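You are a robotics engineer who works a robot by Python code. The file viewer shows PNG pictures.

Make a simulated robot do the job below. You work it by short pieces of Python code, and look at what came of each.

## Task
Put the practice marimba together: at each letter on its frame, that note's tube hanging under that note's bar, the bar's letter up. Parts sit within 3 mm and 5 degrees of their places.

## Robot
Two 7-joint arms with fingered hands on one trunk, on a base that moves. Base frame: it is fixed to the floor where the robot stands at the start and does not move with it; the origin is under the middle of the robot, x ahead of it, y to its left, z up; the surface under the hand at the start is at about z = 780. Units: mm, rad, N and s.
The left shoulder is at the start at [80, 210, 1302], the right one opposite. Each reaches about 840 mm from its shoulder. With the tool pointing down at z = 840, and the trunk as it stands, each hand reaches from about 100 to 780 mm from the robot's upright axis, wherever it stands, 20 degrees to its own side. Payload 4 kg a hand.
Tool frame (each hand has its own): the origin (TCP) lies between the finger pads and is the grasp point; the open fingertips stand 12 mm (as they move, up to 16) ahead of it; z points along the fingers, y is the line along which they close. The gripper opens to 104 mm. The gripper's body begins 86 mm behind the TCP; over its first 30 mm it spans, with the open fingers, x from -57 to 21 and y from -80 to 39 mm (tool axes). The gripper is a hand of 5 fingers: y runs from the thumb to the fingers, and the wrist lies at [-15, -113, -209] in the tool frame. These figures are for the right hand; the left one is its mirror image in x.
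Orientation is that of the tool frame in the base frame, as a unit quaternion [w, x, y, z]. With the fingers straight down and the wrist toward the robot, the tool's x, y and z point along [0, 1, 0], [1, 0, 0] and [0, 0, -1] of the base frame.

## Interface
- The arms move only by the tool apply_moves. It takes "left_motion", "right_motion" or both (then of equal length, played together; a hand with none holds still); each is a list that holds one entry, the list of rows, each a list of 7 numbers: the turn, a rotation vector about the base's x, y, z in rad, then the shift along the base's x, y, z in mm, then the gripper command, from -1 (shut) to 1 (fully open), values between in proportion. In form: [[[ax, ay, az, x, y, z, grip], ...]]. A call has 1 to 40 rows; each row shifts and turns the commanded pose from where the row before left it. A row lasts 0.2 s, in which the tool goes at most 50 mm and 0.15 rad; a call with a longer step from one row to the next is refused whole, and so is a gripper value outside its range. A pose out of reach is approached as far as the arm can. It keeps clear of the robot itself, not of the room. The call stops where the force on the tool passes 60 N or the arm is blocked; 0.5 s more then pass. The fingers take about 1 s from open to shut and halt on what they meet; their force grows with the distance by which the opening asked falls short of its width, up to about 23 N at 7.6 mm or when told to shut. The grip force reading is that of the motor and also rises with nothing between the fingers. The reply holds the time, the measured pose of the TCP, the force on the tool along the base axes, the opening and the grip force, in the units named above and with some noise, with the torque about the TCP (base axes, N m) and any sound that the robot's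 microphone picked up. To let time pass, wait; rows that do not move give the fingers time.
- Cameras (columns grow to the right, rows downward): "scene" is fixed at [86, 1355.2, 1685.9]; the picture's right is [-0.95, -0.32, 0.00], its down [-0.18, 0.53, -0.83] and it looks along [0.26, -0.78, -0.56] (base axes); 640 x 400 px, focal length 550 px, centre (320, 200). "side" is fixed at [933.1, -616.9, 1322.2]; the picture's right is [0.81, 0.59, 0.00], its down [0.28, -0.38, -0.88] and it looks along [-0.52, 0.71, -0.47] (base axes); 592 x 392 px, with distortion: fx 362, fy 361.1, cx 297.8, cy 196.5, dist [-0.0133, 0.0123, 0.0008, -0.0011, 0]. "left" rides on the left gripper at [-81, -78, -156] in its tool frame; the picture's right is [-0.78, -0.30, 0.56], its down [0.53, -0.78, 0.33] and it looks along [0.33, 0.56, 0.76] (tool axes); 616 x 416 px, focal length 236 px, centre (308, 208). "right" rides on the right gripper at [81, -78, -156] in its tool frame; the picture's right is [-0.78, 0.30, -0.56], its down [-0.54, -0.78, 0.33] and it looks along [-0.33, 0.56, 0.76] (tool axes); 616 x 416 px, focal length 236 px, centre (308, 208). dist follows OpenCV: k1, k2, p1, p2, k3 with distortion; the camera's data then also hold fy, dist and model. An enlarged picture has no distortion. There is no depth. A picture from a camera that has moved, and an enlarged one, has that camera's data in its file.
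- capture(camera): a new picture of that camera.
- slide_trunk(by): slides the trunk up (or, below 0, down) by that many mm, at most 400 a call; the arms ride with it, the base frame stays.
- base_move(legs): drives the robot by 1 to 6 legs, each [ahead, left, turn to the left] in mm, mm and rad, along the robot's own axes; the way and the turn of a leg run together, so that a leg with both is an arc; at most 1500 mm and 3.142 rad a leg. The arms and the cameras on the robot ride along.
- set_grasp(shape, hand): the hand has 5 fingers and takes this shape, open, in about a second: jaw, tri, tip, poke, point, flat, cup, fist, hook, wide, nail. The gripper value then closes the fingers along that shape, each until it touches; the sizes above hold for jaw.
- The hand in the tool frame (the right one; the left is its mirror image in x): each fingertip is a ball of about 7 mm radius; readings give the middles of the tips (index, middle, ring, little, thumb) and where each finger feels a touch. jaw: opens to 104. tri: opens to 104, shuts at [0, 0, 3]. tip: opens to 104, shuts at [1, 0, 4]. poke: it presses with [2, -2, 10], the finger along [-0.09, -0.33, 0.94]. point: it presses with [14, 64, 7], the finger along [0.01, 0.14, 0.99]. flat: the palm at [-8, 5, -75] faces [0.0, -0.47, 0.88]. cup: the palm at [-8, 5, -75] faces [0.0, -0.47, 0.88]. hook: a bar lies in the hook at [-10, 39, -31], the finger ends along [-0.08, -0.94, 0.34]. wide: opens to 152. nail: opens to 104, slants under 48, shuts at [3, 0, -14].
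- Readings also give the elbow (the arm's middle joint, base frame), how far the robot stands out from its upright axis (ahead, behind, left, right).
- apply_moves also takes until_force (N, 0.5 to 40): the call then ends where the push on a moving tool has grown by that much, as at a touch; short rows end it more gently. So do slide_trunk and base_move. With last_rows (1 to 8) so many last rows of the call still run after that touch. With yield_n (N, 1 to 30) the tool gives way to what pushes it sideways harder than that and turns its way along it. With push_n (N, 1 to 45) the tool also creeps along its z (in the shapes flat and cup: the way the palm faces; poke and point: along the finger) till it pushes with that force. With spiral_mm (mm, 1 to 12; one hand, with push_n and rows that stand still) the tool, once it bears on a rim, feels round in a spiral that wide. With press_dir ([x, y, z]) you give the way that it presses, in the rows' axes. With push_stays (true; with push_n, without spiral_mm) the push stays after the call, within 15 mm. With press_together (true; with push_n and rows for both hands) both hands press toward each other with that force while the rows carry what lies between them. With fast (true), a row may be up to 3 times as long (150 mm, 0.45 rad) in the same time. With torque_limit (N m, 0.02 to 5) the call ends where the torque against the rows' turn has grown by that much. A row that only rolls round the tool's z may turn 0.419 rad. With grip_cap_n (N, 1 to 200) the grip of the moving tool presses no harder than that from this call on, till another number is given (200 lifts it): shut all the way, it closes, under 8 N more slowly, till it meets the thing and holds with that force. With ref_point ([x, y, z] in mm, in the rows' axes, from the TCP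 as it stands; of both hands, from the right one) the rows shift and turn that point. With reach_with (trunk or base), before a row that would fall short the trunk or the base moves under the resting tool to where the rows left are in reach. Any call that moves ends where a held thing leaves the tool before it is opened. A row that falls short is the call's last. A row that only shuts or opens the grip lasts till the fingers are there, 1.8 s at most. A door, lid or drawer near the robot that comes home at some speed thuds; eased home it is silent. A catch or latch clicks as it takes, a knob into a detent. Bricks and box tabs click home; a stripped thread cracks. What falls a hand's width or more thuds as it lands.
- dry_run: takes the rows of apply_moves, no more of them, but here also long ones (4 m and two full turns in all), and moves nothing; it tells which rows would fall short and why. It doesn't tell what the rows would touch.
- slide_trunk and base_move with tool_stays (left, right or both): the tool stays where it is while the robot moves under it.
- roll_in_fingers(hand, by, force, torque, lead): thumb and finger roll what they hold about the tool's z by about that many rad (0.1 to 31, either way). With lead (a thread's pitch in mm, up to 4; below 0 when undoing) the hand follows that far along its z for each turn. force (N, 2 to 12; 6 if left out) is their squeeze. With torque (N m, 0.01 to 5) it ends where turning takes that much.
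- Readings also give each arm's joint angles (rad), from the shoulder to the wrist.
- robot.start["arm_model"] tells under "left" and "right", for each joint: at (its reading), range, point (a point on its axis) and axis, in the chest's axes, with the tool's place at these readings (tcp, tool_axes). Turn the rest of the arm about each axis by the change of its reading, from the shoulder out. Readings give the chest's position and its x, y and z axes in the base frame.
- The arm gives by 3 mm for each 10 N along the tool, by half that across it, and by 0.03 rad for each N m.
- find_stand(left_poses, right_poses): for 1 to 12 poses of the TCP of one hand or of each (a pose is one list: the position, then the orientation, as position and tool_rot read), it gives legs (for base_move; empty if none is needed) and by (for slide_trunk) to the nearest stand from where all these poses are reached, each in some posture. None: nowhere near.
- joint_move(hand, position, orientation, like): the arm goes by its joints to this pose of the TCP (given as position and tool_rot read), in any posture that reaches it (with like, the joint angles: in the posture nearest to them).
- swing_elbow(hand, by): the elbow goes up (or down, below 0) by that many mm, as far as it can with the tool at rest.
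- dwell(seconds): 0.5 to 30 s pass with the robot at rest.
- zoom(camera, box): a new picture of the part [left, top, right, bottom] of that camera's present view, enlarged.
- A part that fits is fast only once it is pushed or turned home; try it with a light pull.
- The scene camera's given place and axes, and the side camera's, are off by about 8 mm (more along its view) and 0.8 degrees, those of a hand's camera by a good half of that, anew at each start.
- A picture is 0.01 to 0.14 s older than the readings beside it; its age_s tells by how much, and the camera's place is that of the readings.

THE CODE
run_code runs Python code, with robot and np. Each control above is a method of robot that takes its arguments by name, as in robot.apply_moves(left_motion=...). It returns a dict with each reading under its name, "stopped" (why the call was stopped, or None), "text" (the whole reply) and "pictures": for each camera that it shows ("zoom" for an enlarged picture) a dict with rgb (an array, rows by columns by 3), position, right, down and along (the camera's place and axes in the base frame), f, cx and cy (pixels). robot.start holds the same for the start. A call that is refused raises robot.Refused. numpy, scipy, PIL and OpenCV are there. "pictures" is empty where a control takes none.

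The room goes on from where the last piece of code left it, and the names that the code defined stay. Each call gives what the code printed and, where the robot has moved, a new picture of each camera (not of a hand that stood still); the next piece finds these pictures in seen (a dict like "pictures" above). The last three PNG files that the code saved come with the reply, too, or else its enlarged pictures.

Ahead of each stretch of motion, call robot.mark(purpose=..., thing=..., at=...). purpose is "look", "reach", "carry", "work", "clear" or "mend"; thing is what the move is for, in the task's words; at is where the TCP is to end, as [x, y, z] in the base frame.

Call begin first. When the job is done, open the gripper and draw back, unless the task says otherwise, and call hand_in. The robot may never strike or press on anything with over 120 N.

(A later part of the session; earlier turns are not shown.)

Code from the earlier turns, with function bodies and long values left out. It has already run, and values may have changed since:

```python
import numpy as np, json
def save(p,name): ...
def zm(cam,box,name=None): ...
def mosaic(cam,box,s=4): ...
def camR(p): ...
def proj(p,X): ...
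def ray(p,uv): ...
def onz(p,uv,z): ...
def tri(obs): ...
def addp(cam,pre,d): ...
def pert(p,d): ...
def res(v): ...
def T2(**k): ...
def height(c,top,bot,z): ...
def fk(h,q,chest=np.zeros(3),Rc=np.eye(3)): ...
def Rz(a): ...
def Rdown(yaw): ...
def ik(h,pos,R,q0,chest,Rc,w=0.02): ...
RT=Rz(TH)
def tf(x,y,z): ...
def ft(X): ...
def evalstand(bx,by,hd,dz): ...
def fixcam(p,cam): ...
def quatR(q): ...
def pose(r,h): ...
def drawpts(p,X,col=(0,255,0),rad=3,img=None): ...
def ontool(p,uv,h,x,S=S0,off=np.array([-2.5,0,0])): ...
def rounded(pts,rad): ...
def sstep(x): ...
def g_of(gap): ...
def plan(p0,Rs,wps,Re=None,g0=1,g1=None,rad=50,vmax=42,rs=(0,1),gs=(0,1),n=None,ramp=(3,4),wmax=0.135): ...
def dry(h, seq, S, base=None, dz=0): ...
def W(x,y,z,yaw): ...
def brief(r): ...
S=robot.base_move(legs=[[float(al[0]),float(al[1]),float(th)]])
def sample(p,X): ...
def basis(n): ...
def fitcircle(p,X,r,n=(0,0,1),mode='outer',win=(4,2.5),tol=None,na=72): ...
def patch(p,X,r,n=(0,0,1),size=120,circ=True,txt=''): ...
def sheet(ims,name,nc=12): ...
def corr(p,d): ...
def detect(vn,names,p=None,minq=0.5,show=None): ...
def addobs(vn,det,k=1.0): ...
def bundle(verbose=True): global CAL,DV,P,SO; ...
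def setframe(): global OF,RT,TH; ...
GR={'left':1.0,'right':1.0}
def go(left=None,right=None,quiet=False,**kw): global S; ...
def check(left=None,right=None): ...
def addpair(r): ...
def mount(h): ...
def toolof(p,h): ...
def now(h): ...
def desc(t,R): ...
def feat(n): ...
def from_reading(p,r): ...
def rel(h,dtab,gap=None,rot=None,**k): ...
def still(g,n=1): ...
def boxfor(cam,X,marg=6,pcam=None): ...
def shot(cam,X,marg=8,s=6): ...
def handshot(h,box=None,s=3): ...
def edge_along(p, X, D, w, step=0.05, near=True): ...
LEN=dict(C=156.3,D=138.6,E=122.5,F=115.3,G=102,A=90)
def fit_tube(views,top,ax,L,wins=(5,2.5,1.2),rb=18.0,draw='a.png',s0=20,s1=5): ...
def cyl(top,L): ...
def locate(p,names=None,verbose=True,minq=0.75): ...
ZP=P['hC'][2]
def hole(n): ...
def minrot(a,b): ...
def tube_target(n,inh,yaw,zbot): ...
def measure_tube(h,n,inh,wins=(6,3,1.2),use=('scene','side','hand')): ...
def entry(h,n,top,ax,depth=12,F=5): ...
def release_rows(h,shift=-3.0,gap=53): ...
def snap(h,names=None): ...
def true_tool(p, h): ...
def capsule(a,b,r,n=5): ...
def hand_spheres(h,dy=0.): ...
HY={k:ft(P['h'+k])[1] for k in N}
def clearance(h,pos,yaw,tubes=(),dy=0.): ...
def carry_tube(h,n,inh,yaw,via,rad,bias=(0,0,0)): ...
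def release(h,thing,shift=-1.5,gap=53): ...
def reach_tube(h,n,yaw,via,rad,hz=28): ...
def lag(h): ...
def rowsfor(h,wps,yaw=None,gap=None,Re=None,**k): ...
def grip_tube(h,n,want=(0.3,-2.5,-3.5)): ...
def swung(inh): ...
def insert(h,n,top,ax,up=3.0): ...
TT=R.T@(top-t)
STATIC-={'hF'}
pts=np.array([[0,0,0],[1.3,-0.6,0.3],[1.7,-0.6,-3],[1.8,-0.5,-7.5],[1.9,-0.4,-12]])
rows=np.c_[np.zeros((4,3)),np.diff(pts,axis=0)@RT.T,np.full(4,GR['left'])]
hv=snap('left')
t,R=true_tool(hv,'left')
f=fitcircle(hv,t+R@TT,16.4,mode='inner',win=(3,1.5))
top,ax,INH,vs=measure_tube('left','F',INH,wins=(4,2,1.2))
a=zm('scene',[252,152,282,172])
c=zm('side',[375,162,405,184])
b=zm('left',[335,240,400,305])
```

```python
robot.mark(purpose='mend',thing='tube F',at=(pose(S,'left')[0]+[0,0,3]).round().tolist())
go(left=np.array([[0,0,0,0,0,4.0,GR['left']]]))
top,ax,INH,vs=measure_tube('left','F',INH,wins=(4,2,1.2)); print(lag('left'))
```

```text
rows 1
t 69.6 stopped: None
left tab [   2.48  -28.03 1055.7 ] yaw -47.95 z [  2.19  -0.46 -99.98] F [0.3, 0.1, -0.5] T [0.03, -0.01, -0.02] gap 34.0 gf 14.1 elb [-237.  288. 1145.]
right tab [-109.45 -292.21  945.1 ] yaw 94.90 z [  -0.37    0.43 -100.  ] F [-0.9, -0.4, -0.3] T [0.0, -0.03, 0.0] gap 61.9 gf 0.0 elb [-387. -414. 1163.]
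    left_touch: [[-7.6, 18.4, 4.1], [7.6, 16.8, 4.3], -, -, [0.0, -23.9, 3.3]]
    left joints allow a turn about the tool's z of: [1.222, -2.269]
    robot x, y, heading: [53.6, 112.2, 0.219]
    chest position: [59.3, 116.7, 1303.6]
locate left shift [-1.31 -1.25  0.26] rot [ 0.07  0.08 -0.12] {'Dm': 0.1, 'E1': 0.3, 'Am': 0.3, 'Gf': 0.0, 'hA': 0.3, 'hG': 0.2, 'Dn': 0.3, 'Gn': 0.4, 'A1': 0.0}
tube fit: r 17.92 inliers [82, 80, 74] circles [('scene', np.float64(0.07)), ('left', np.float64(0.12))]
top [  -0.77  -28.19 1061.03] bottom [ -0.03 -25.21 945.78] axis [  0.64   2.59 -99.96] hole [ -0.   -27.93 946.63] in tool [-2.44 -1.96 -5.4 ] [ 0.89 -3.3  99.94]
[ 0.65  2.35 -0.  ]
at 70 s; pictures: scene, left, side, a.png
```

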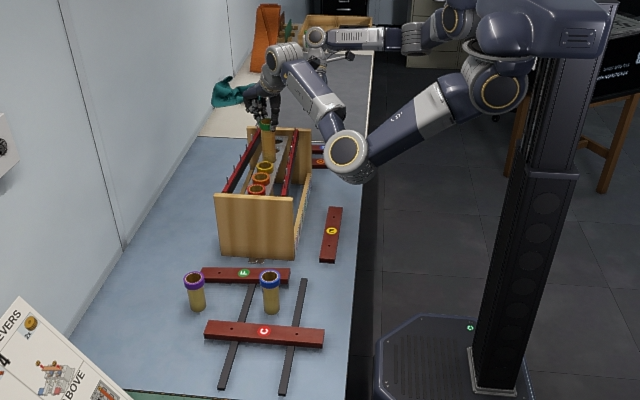

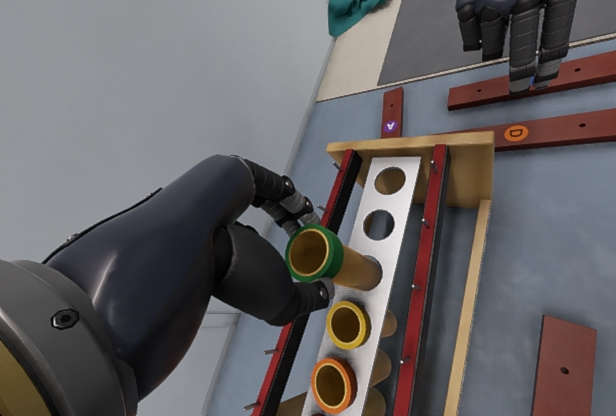

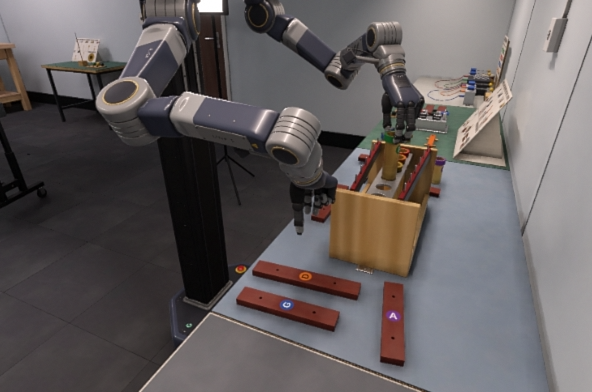

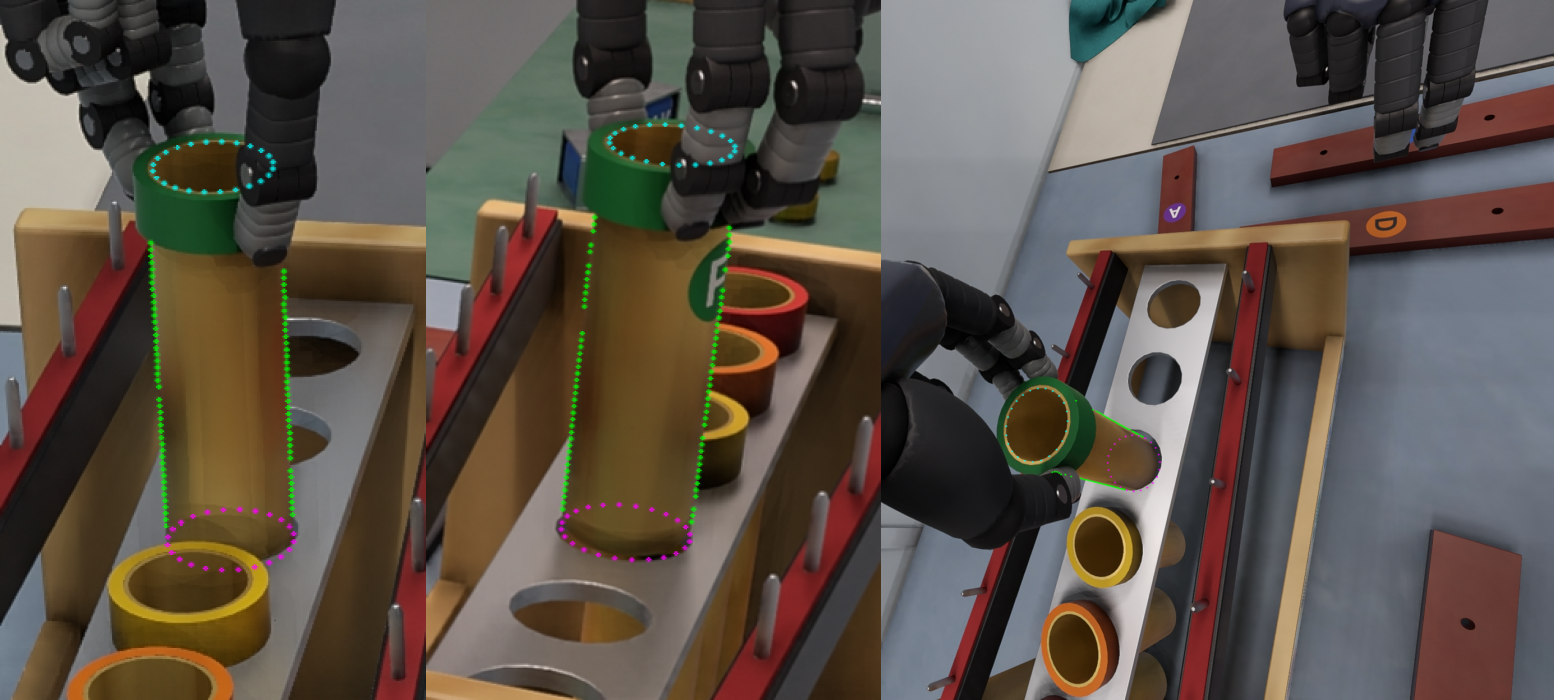

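```python
pts=np.array([[0,0,0],[0.3,-1.3,0],[0.3,-1.3,-2],[0.3,-1.2,-5],[0.35,-1.1,-9],[0.4,-1.0,-13]])
rows=np.c_[np.zeros((5,3)),np.diff(pts,axis=0)@RT.T,np.full(5,GR['left'])]
robot.mark(purpose='carry',thing='tube F',at=[round(hole('F')[0]),round(hole('F')[1]),962])
go(left=rows,until_force=7)
top,ax,INH,vs=measure_tube('left','F',INH,wins=(4,2,1.2)); print(lag('left'))
```

```text
rows 5
t 71.2 stopped: stopped in row 5 (left hand): the force on the tool changed by as much as was asked; the commanded pose now lies on the row's line, as far along as the tool got
left tab [   3.76  -30.57 1050.4 ] yaw -47.95 z [  2.    -0.51 -99.98] F [0.7, -0.2, -1.0] T [-0.03, 0.0, -0.04] gap 34.0 gf 13.5 elb [-240.  288. 1142.]
right tab [-108.91 -291.61  944.  ] yaw 94.90 z [  -0.59    0.24 -100.  ] F [-0.5, -0.1, 0.4] T [0.01, 0.04, 0.04] gap 61.9 gf 0.0 elb [-387. -417. 1167.]
    left_touch: [[-7.3, 17.3, 4.1], [7.2, 17.5, 3.9], -, -, [-0.7, -24.3, 2.5]]
    left joints allow a turn about the tool's z of: [1.222, -2.269]
    robot x, y, heading: [53.6, 112.2, 0.219]
    chest position: [59.4, 116.0, 1302.4]
    stopped in row 5 (left hand): the force on the tool changed by as much as was asked; the commanded pose now lies on the row's line, as far along as the tool got
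locate left shift [-1.36 -0.76 -0.03] rot [ 0.15  0.11 -0.11] {'Dm': 0.2, 'E1': 0.3, 'Am': 0.3, 'Gf': 0.1, 'hA': 0.2, 'hG': 0.1, 'Dn': 0.3, 'Gn': 0.4, 'A1': 0.3}
tube fit: r 17.92 inliers [82, 78, 65] circles [('scene', np.float64(0.08)), ('left', np.float64(0.05))]
top [  -0.05  -30.15 1055.54] bottom [  0.52 -27.28 940.28] axis [  0.5    2.49 -99.97] hole [ -0.   -27.93 946.63] in tool [-2.49 -2.77 -5.22] [ 0.9  -3.23 99.94]
[1.24 0.84 0.18]
at 71 s; pictures: scene, left, side, a.png
```

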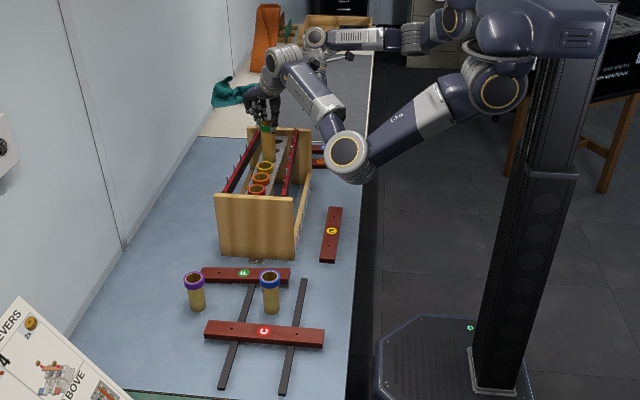

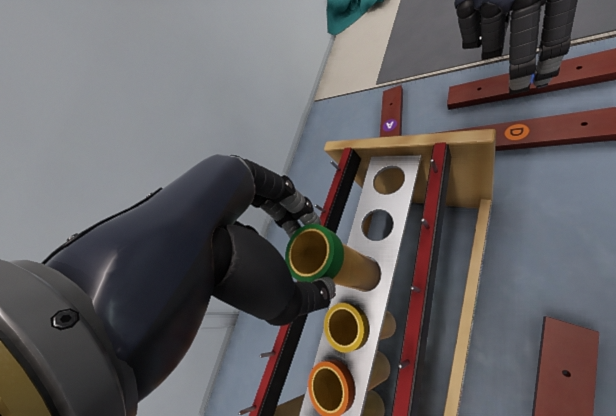

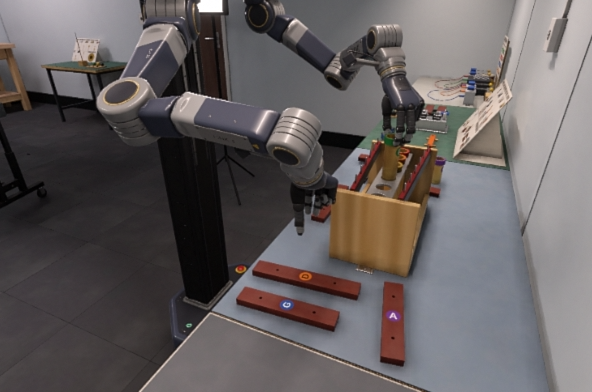

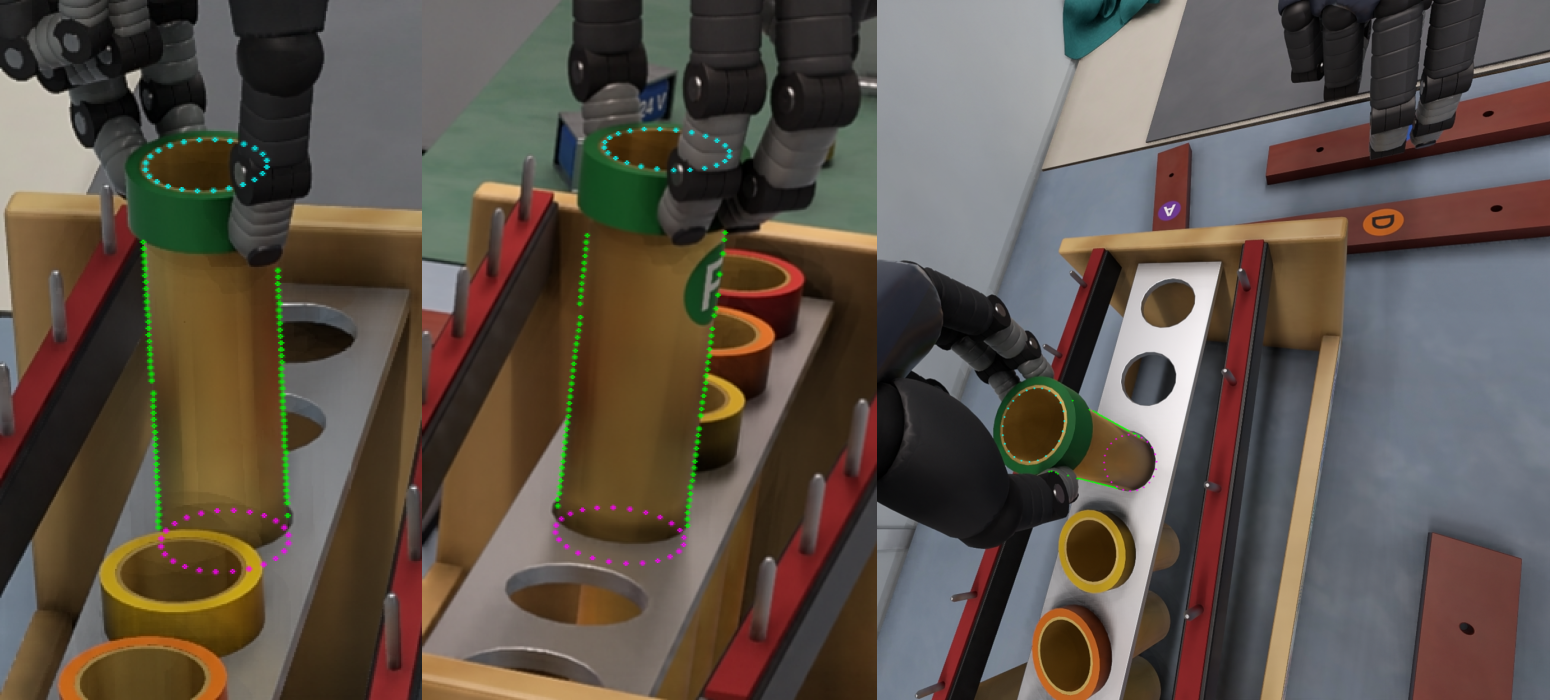

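```python
d=np.r_[ft(hole('F'))[:2],ZP+16+3.5]-ft(top); d[1]-=0.3; print(d)
go(left=rel('left',d,vmax=20,ramp=(3,4)))
t,R=pose(S,'left'); print(ft(t+R@INH[0]))
c=zm('side',[365,120,435,190]); save(c,'z0.png')
if np.linalg.norm(S['left_force'])<8 and not S['stopped']:
    release('left','tube F',shift=-2)
    reach_tube('left','G',-45,[1050,1035],[50,60])
```

```text
[  0.05   1.92 -89.41]
rows 8
t 73.1 stopped: None
left tab [  3.01 -27.94 961.7 ] yaw -47.95 z [  2.19  -0.46 -99.98] F [0.1, -0.7, -0.6] T [0.02, -0.01, -0.03] gap 34.0 gf 13.6 elb [-265.  284. 1108.]
right tab [-109.62 -292.07  943.8 ] yaw 94.90 z [  -0.37    0.43 -100.  ] F [0.6, 0.0, 0.6] T [-0.03, 0.0, -0.01] gap 61.9 gf 0.0 elb [-388. -416. 1164.]
    left_touch: [[-8.4, 17.9, 3.6], [7.3, 16.8, 3.4], -, -, [-0.3, -23.6, 2.7]]
    left joints allow a turn about the tool's z of: [1.222, -2.094]
    robot x, y, heading: [53.6, 112.2, 0.219]
    chest position: [58.2, 116.4, 1302.9]
[ -0.81 -27.53 966.83]
rows 3
t 74.8 stopped: None
left tab [  1.08 -28.34 962.7 ] yaw -47.95 z [  2.19  -0.46 -99.98] F [-0.3, 0.0, -0.8] T [0.01, -0.01, 0.01] gap 52.5 gf 0.2 elb [-265.  289. 1102.]
right tab [-109.62 -292.07  943.8 ] yaw 94.90 z [  -0.37    0.43 -100.  ] F [-0.5, -0.6, -0.7] T [-0.01, 0.03, -0.03] gap 61.9 gf 0.1 elb [-388. -416. 1164.]
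    left joints allow a turn about the tool's z of: [1.222, -2.094]
    robot x, y, heading: [53.6, 112.2, 0.219]
    chest position: [58.1, 116.4, 1302.9]
rows 17
t 79.3 stopped: None
left tab [-67.28 359.44 912.  ] yaw -45.23 z [  -0.38   -0.11 -100.  ] F [-0.2, -0.8, -0.6] T [-0.03, -0.01, 0.02] gap 66.0 gf 0.0 elb [-425.  399. 1050.]
right tab [-109.54 -290.75  945.2 ] yaw 94.90 z [  -0.39    0.23 -100.  ] F [-0.2, 0.6, 0.1] T [-0.02, -0.04, 0.03] gap 61.9 gf 0.1 elb [-386. -416. 1162.]
    left joints allow a turn about the tool's z of: [2.094, -2.618]
    robot x, y, heading: [53.6, 112.2, 0.219]
    chest position: [56.8, 116.7, 1302.3]
at 79 s; pictures: scene, left, side, z0.png
```

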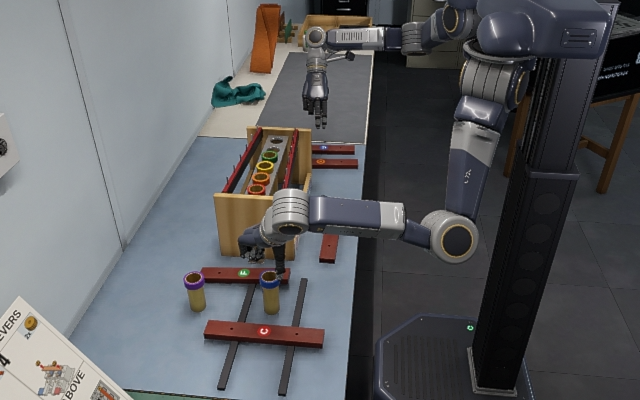

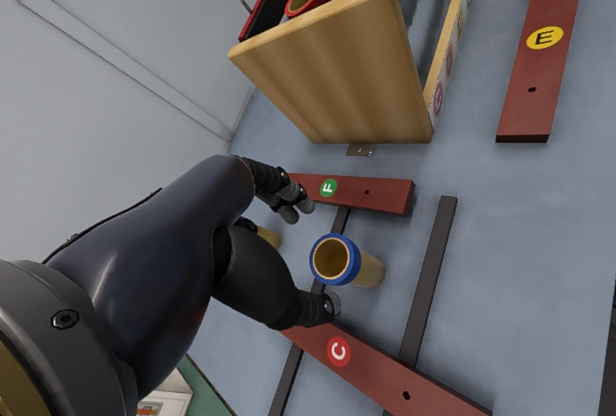

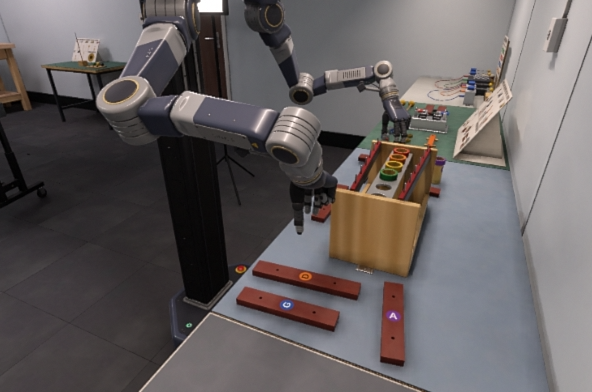

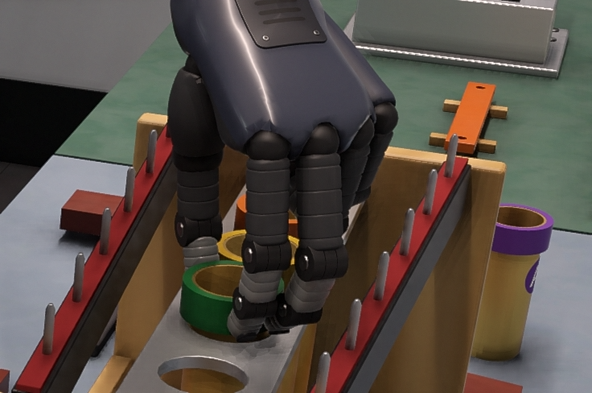

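```python
INH=grip_tube('left','G')
top,ax,INH,vs=measure_tube('left','G',INH)
assert abs(INH[0][2]+3.5)<3 and S['left_grasp_force']>10
def carry_tube(h,n,inh,yaw,via,rad,bias=(0,0,0),hz=10):
    pe,Re=tube_target(n,inh,yaw,ZP+hz); e=ft(pe)+bias; s0=ft(pose(S,h)[0])
    rows=rowsfor(h,[(s0[0],s0[1],via[0])]+list(via[1:-1])+[(e[0],e[1],via[-1]),e],Re=Re,rad=rad,rs=(0.1,0.8),vmax=42,ramp=(3,6))
    check(**{h:rows}); robot.mark(purpose='carry',thing='tube '+n,at=[round(pe[0]),round(pe[1]),960]); print('target',e)
    go(**{h:rows})
carry_tube('left','G',INH,-52,[1060,(-30,220,1122),1125],[70,60,50],bias=(0.6,0.3,0))
top,ax,INH,vs=measure_tube('left','G',INH); print('lag',lag('left'))
```

```text
locate left shift [-1.46 -0.16  0.96] rot [ 0.07 -0.11  0.03] {'tG': 0.2, 'Cn': 0.4, 'Fn': 0.4, 'E0': 0.8, 'Fm': 0.3, 'Cm': 0.1, 'Em': 0.4}
tube moved [0.   0.03 0.  ] in tool [-0.77 -0.26 30.29]
d [  0.87  -1.42 -33.23] lag [0.19 1.55 0.94]
rows 5
t 82.2 stopped: None
left tab [-67.73 355.54 877.4 ] yaw -45.23 z [  -0.19   -0.06 -100.  ] F [0.7, 0.1, 0.4] T [-0.02, 0.02, 0.03] gap 36.0 gf 12.8 elb [-429.  388. 1046.]
right tab [-109.44 -290.78  945.2 ] yaw 94.90 z [  -0.39    0.23 -100.  ] F [-1.2, -0.5, 0.2] T [0.02, 0.0, 0.01] gap 61.9 gf 0.1 elb [-386. -416. 1162.]
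    left_touch: [[-6.9, 15.3, 4.0], [8.2, 17.2, 2.2], -, -, [0.9, -26.1, 2.9]]
    left joints allow a turn about the tool's z of: [2.094, -4.014]
    robot x, y, heading: [53.6, 112.2, 0.219]
    chest position: [56.8, 116.7, 1302.3]
[[-9.8, 20.9, 4.1], [9.7, 22.5, 4.1], [24.4, -7.3, -56.0], [36.2, -8.7, -62.3], [0.2, -30.4, 3.8]]
locate left shift [-0.3  -0.69  1.09] rot [ 0.01 -0.09 -0.01] {'Fn': 0.3, 'E0': 0.1, 'Fm': 0.1, 'Cm': 0.2}
tube fit: r 17.93 inliers [60, 8, 57] circles [('scene', np.float64(0.09)), ('left', np.float64(0.12))]
top [-68.72 359.2  882.9 ] bottom [-69.21 359.6  780.91] axis [  -0.49    0.39 -100.  ] hole [  0.   -83.78 946.63] in tool [ 1.86 -3.29 -5.5 ] [  0.11  -0.53 100.  ]
target [   1.17  -87.25 1053.15]
rows 21
t 87.5 stopped: None
left tab [   2.36  -88.84 1052.4 ] yaw -52.04 z [  -0.15   -0.24 -100.  ] F [-0.7, 0.7, -0.6] T [0.0, 0.01, 0.05] gap 33.1 gf 14.4 elb [-220.  248. 1173.]
right tab [-109.42 -291.6   945.2 ] yaw 94.90 z [  -0.37    0.43 -100.  ] F [0.1, 0.6, -0.2] T [0.03, 0.02, 0.0] gap 61.9 gf 0.1 elb [-389. -417. 1162.]
    left_touch: [[-6.9, 16.1, 4.2], [9.3, 18.5, 4.3], -, -, [0.7, -24.1, 2.5]]
    left joints allow a turn about the tool's z of: [1.047, -1.92]
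    robot x, y, heading: [53.6, 112.2, 0.219]
    chest position: [58.8, 116.1, 1302.5]
locate left shift [-0.62 -0.49  0.41] rot [ 0.02 -0.04  0.1 ] {'Dm': 0.2, 'A0': 0.3, 'Df': 0.1, 'Am': 0.1, 'Gf': 0.1, 'hA': 0.2, 'Dn': 0.2, 'Gn': 0.2, 'A1': 0.2}
tube fit: r 17.91 inliers [66, 70, 52] circles [('scene', np.float64(0.16)), ('left', np.float64(0.17))]
top [   2.49  -85.23 1057.47] bottom [  0.23 -85.97 955.5 ] axis [ -2.21  -0.72 -99.97] hole [  0.   -83.78 946.63] in tool [ 2.31 -2.76 -5.08] [-1.92 -0.89 99.98]
lag [ 1.06 -1.27 -0.43]
at 88 s; pictures: scene, left, side, a.png
```

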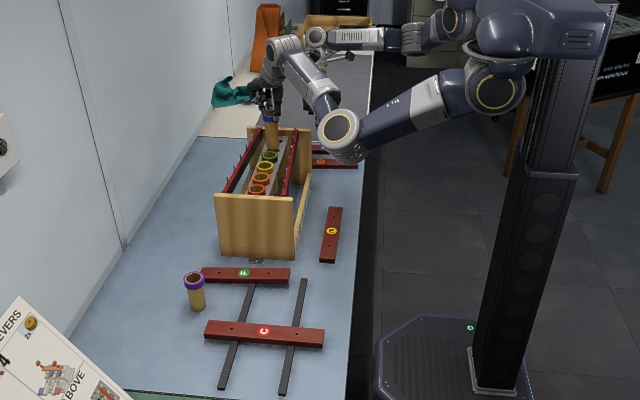

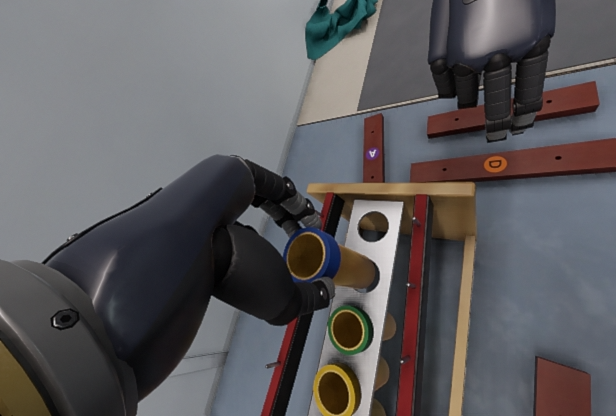

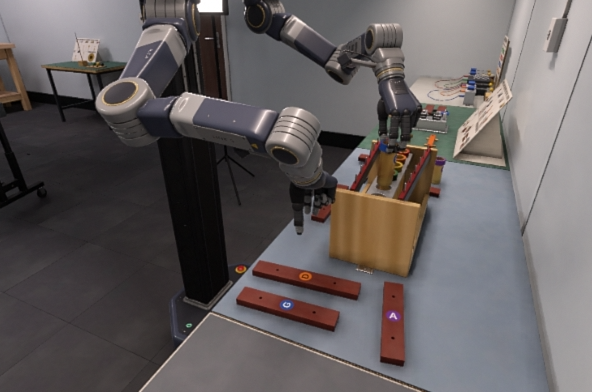

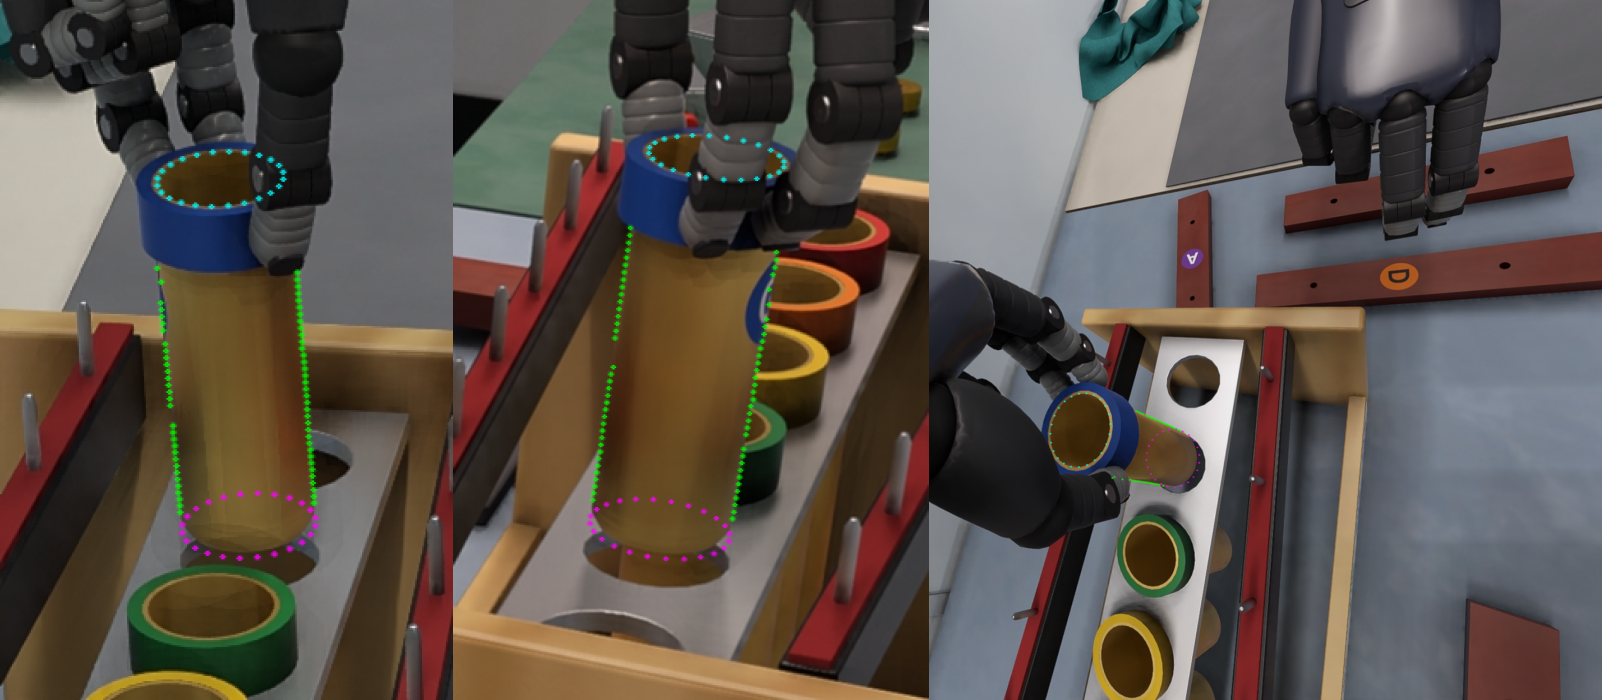

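```python
t,R=true_tool(vs[2],'left'); TT=R.T@(top-t); print(TT)
STATIC-={'hG'}
ok=insert('left','G',top,ax,up=4)
c=zm('side',[360,125,430,195]); save(c,'z0.png')
```

```text
[ 2.87 -2.64 -4.61]
rows 6
t 89.1 stopped: None
left tab [   1.54  -87.43 1031.2 ] yaw -52.04 z [  -0.15   -0.24 -100.  ] F [-0.3, -1.8, -0.5] T [-0.01, -0.04, 0.0] gap 33.2 gf 14.1 elb [-231.  251. 1158.]
right tab [-109.34 -291.72  945.2 ] yaw 94.90 z [  -0.37    0.43 -100.  ] F [0.1, -0.4, 0.0] T [0.0, 0.02, 0.03] gap 61.9 gf 0.1 elb [-389. -417. 1162.]
    left_touch: [[-7.4, 15.8, 4.5], [8.2, 17.8, 4.1], -, -, [0.7, -23.6, 2.9]]
    left joints allow a turn about the tool's z of: [1.047, -1.92]
    robot x, y, heading: [53.6, 112.2, 0.219]
    chest position: [58.8, 116.1, 1302.5]
[  0.24   1.21 -20.87] [ -0.82   1.41 -21.2 ]
locate left shift [-1.39  1.28  1.63] rot [ 0.03 -0.02  0.11] {'Dm': 0.2, 'A0': 0.6, 'Df': 0.2, 'Am': 0.2, 'Gf': 0.2, 'hA': 0.2, 'Dn': 0.3, 'Gn': 0.2, 'A1': 0.2}
top now [   0.72  -81.84 1037.46] bottom depth 11.173030585704737
[ -0.38  -2.99 -71.24]
rows 6
t 90.7 stopped: None
left tab [  2.93 -88.55 960.1 ] yaw -52.04 z [  -0.15   -0.24 -100.  ] F [-0.1, -0.5, -0.2] T [0.01, 0.03, 0.03] gap 33.7 gf 13.6 elb [-243.  247. 1135.]
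right tab [-109.49 -291.48  945.2 ] yaw 94.90 z [  -0.37    0.43 -100.  ] F [0.3, 0.4, -0.4] T [0.02, -0.01, 0.0] gap 61.9 gf 0.0 elb [-389. -416. 1166.]
    left_touch: [[-5.9, 16.1, 3.9], [9.3, 17.1, 3.8], -, -, [-0.3, -23.9, 3.0]]
    left joints allow a turn about the tool's z of: [0.873, -1.745]
    robot x, y, heading: [53.6, 112.2, 0.219]
    chest position: [57.5, 116.5, 1303.6]
at 91 s; pictures: scene, left, side, z0.png
```

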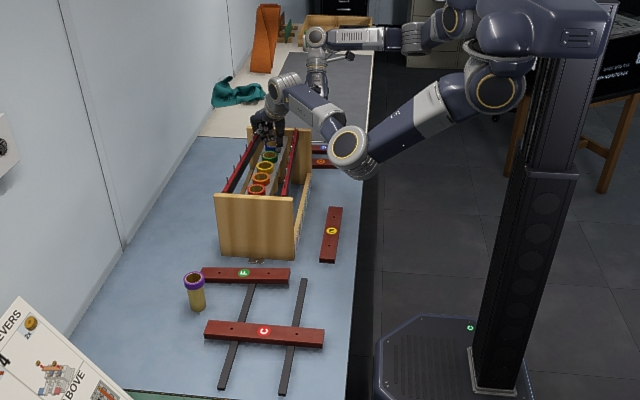

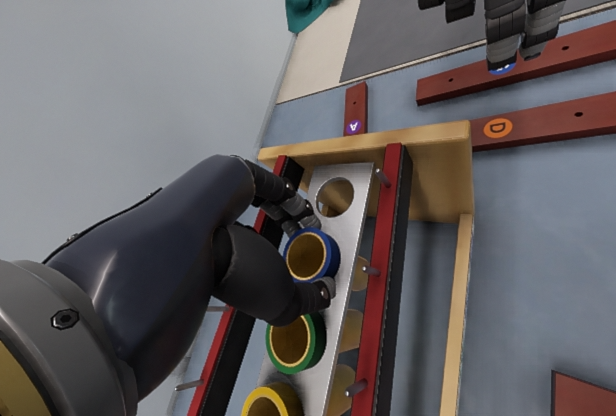

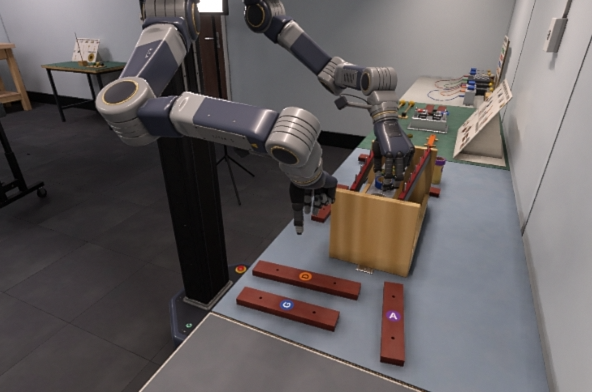

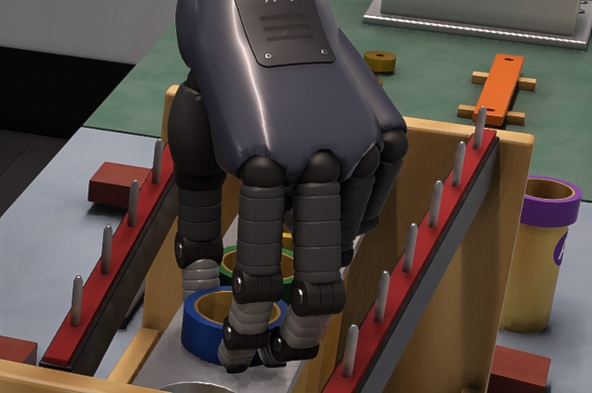

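```python
for up in [6,8,10,12,14]:
    print(up,[(y,min(clearance('left',np.array([0,HY['A'],ZP+16-2+up]),y,'G',dy=-2.5).values())) for y in [-25,-30,-33,-36,-39,-42,-45]])
release('left','tube G',shift=-2.5,gap=52)
reach_tube('left','A',-36,[1050,(60,280,1035),990],[50,60,50])
```

```text
6 [(-25, -2.2), (-30, -1.9), (-33, -1.5), (-36, -1.1), (-39, -1.1), (-42, -2.1), (-45, -3.0)]
8 [(-25, -0.6), (-30, -0.3), (-33, -0.0), (-36, 0.3), (-39, -0.5), (-42, -1.5), (-45, -2.4)]
10 [(-25, 1.1), (-30, 1.4), (-33, 1.7), (-36, 0.8), (-39, -0.2), (-42, -1.1), (-45, -2.0)]
12 [(-25, 2.6), (-30, 3.1), (-33, 2.6), (-36, 1.5), (-39, 0.5), (-42, -0.4), (-45, -1.2)]
14 [(-25, 2.8), (-30, 3.9), (-33, 2.8), (-36, 1.8), (-39, 0.8), (-42, -0.1), (-45, -0.9)]
rows 3
t 92.4 stopped: None
left tab [  0.07 -87.61 961.1 ] yaw -52.04 z [  -0.15   -0.24 -100.  ] F [-0.2, 0.2, -0.3] T [0.0, -0.01, 0.02] gap 51.9 gf 0.1 elb [-241.  249. 1132.]
right tab [-109.44 -291.7   945.2 ] yaw 94.90 z [  -0.37    0.43 -100.  ] F [0.1, -0.2, -1.1] T [-0.01, 0.0, 0.02] gap 61.9 gf 0.1 elb [-389. -416. 1166.]
    left joints allow a turn about the tool's z of: [0.873, -1.745]
    robot x, y, heading: [53.6, 112.2, 0.219]
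    chest position: [57.7, 116.3, 1303.6]
rows 19
t 96.9 stopped: None
left tab [102.01 368.74 902.6 ] yaw -35.71 z [   0.56    0.21 -100.  ] F [0.8, 0.0, 0.1] T [0.02, 0.01, -0.01] gap 65.8 gf 0.0 elb [-280.  390. 1142.]
right tab [-109.87 -291.81  945.3 ] yaw 94.90 z [  -0.39    0.23 -100.  ] F [-0.3, -0.2, -0.4] T [0.03, -0.01, -0.01] gap 61.9 gf 0.1 elb [-389. -416. 1166.]
    left joints allow a turn about the tool's z of: [0.175, -2.094]
    robot x, y, heading: [53.6, 112.2, 0.219]
    chest position: [56.1, 118.0, 1303.8]
at 97 s; pictures: scene, left, side
```

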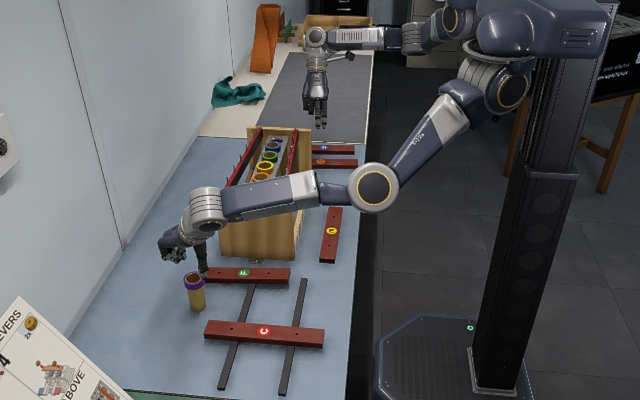

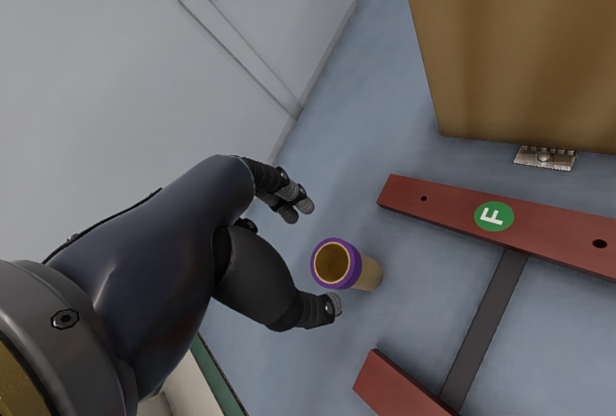

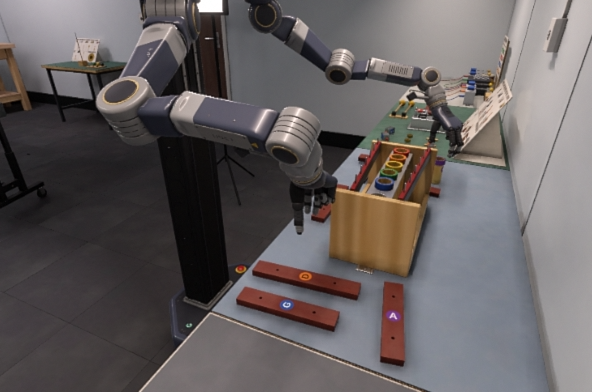

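```python
check(left=rel('left',[0,0,-38]))
INH=grip_tube('left','A',want=(0.0,-2.5,-2.0))
top,ax,INH,vs=measure_tube('left','A',INH)
assert abs(INH[0][2]+2.5)<3 and S['left_grasp_force']>10
carry_tube('left','A',INH,-30,[1050,(70,220,1110),1113],[70,60,50],bias=(0.6,0.3,0))
top,ax,INH,vs=measure_tube('left','A',INH); print('lag',lag('left'))
```

```text
locate left shift [-0.96 -1.55  0.63] rot [-0.09  0.09 -0.17] {'Ff': 0.2, 'Fn': 0.1, 'Fm': 0.4, 'tA': 0.2}
tube moved [-0.02  0.02  0.  ] in tool [ 0.68 -3.41 31.94]
d [  0.78   1.73 -32.35] lag [1.63 1.04 2.64]
rows 5
t 100.1 stopped: None
left tab [100.69 369.24 868.9 ] yaw -35.71 z [   0.56    0.21 -100.  ] F [-0.6, -0.2, -0.1] T [0.01, 0.0, 0.04] gap 35.7 gf 14.0 elb [-275.  378. 1142.]
right tab [-109.87 -291.81  945.3 ] yaw 94.90 z [  -0.39    0.23 -100.  ] F [-0.4, -0.3, -0.4] T [0.02, -0.01, -0.01] gap 61.9 gf 0.1 elb [-389. -416. 1166.]
    left_touch: [[-6.1, 19.0, 4.3], [8.3, 18.8, 4.0], -, -, [1.0, -22.8, 2.8]]
    left joints allow a turn about the tool's z of: [0.0, -1.92]
    robot x, y, heading: [53.6, 112.2, 0.219]
    chest position: [56.2, 118.0, 1303.8]
[[-9.1, 24.8, 3.6], [8.9, 23.9, 3.7], [25.1, -6.8, -60.7], [36.5, -7.0, -66.6], [-0.2, -27.5, 2.2]]
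locate left shift [-0.48 -0.56  0.24] rot [-0.06  0.01 -0.08] {'Ff': 0.2, 'Fm': 0.1}
tube fit: r 17.90 inliers [48, 29, 49] circles [('scene', np.float64(0.24)), ('side', np.float64(0.15)), ('left', np.float64(0.06))]
top [100.21 368.67 871.26] bottom [ 98.17 368.12 781.28] axis [ -2.28  -0.6  -99.97] hole [  -0.   -139.63  946.63] in tool [-0.73 -0.04 -2.36] [-2.32 -1.82 99.96]
target [   1.07 -138.7  1044.29]
rows 23
t 105.7 stopped: None
left tab [  -1.56 -137.64 1044.9 ] yaw -30.29 z [  2.44   0.41 -99.97] F [-0.6, -0.4, -1.0] T [-0.04, 0.0, 0.04] gap 35.2 gf 13.6 elb [-221.  199. 1183.]
right tab [-109.42 -292.52  945.4 ] yaw 94.90 z [  -0.37    0.43 -100.  ] F [1.0, 0.3, 0.2] T [-0.03, 0.02, -0.04] gap 61.9 gf 0.1 elb [-389. -416. 1166.]
    left_touch: [[-7.5, 18.8, 4.2], [7.9, 18.9, 3.9], -, -, [0.9, -22.9, 2.8]]
    left joints allow a turn about the tool's z of: [1.222, -1.222]
    robot x, y, heading: [53.6, 112.2, 0.219]
    chest position: [58.2, 115.9, 1303.4]
locate left shift [-0.08 -1.15 -0.92] rot [-0.07  0.14  0.02] {'A0': 0.1, 'Df': 0.3, 'Am': 0.2, 'A1': 0.4}
tube fit: r 17.85 inliers [51, 53, 46] circles [('scene', np.float64(0.11)), ('side', np.float64(0.87)), ('left', np.float64(0.21))]
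top [  -2.85 -138.47 1046.56] bottom [  -3.33 -139.19  956.56] axis [  -0.53   -0.8  -100.  ] hole [  -0.   -139.63  946.63] in tool [-1.34 -0.66 -1.69] [-2.55 -1.96 99.95]
lag [-2.63  1.6   0.69]
at 106 s; pictures: scene, left, side, a.png
```

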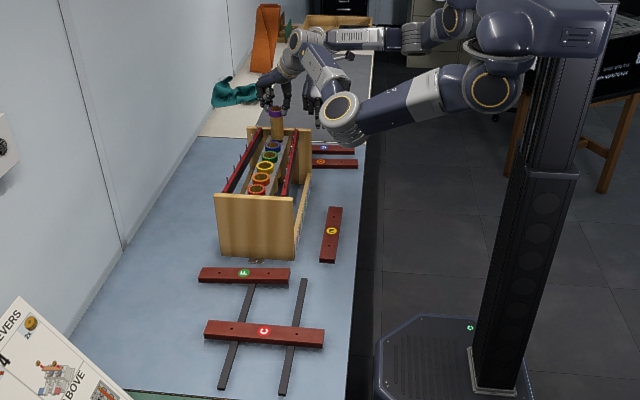

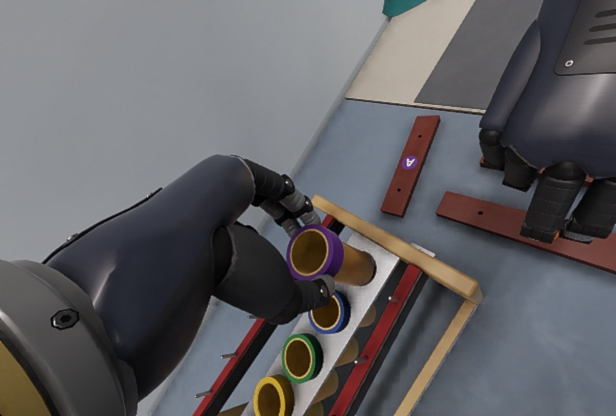

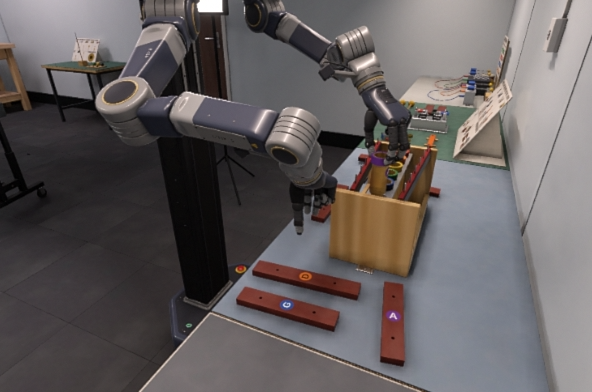

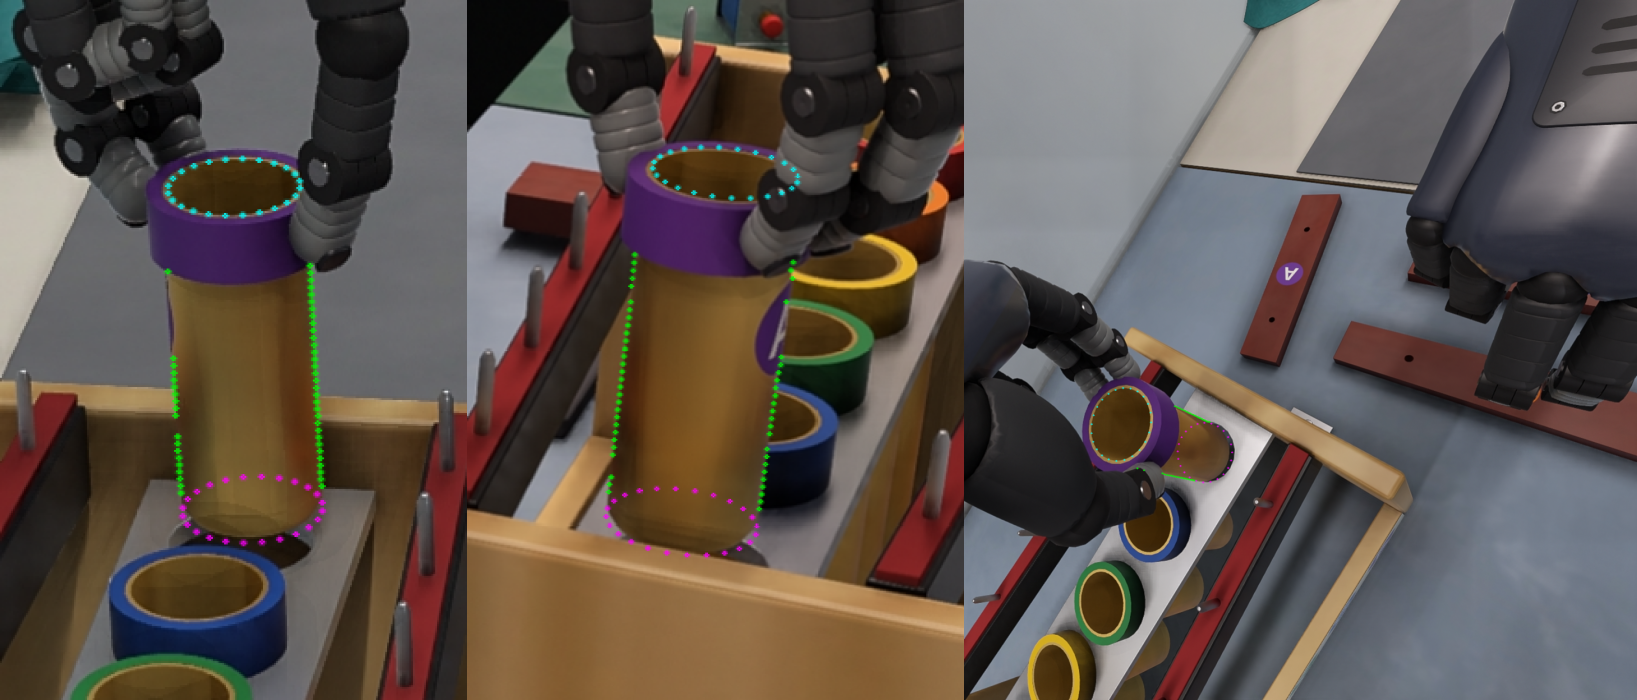

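```python
t,R=true_tool(vs[2],'left'); TT=R.T@(top-t); print(TT)
STATIC-={'hA'}
ok=insert('left','A',top,ax,up=11)
c=zm('side',[350,135,420,205]); save(c,'z0.png'); a=zm('scene',[240,105,310,175]); save(a,'z1.png'); b=zm('left',[230,150,390,340]); save(b,'z2.png')
```

```text
[ 0.02 -0.9  -2.89]
rows 6
t 107.4 stopped: None
left tab [   4.07 -139.5  1023.1 ] yaw -30.29 z [  2.36   0.6  -99.97] F [0.6, -0.5, -0.3] T [0.02, -0.02, -0.02] gap 34.3 gf 13.7 elb [-225.  197. 1179.]
right tab [-109.42 -292.52  945.4 ] yaw 94.90 z [  -0.37    0.43 -100.  ] F [0.7, -0.5, -0.4] T [0.0, 0.01, -0.02] gap 61.9 gf 0.1 elb [-389. -416. 1166.]
    left_touch: [[-6.4, 19.2, 4.1], [7.0, 18.6, 4.1], -, -, [1.9, -22.9, 3.3]]
    left joints allow a turn about the tool's z of: [1.222, -1.222]
    robot x, y, heading: [53.6, 112.2, 0.219]
    chest position: [58.2, 115.9, 1303.4]
[  1.42   0.58 -21.93] [  5.63  -1.86 -21.8 ]
locate left shift [-1.46 -0.17  0.55] rot [-0.07  0.16  0.01] {'A0': 0.1, 'Df': 0.3, 'Am': 0.2, 'A1': 0.2}
top now [   1.51 -138.75 1026.2 ] bottom depth 10.433748839467171
[ -0.66  -1.25 -52.11]
rows 5
t 108.8 stopped: None
left tab [   1.   -139.95  970.8 ] yaw -30.29 z [  2.44   0.41 -99.97] F [0.2, 0.6, -0.4] T [0.0, -0.03, 0.01] gap 34.4 gf 14.3 elb [-238.  198. 1153.]
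right tab [-109.32 -292.54  945.3 ] yaw 94.90 z [  -0.37    0.43 -100.  ] F [-1.2, -0.1, 0.7] T [0.02, -0.02, 0.02] gap 61.9 gf 0.1 elb [-389. -416. 1166.]
    left_touch: [[-6.7, 19.0, 3.6], [7.7, 19.7, 3.1], -, -, [1.0, -23.2, 3.0]]
    left joints allow a turn about the tool's z of: [1.047, -1.047]
    robot x, y, heading: [53.6, 112.2, 0.219]
    chest position: [58.4, 115.9, 1303.4]
at 109 s; pictures: scene, left, side, z0.png, z1.png, z2.png
```

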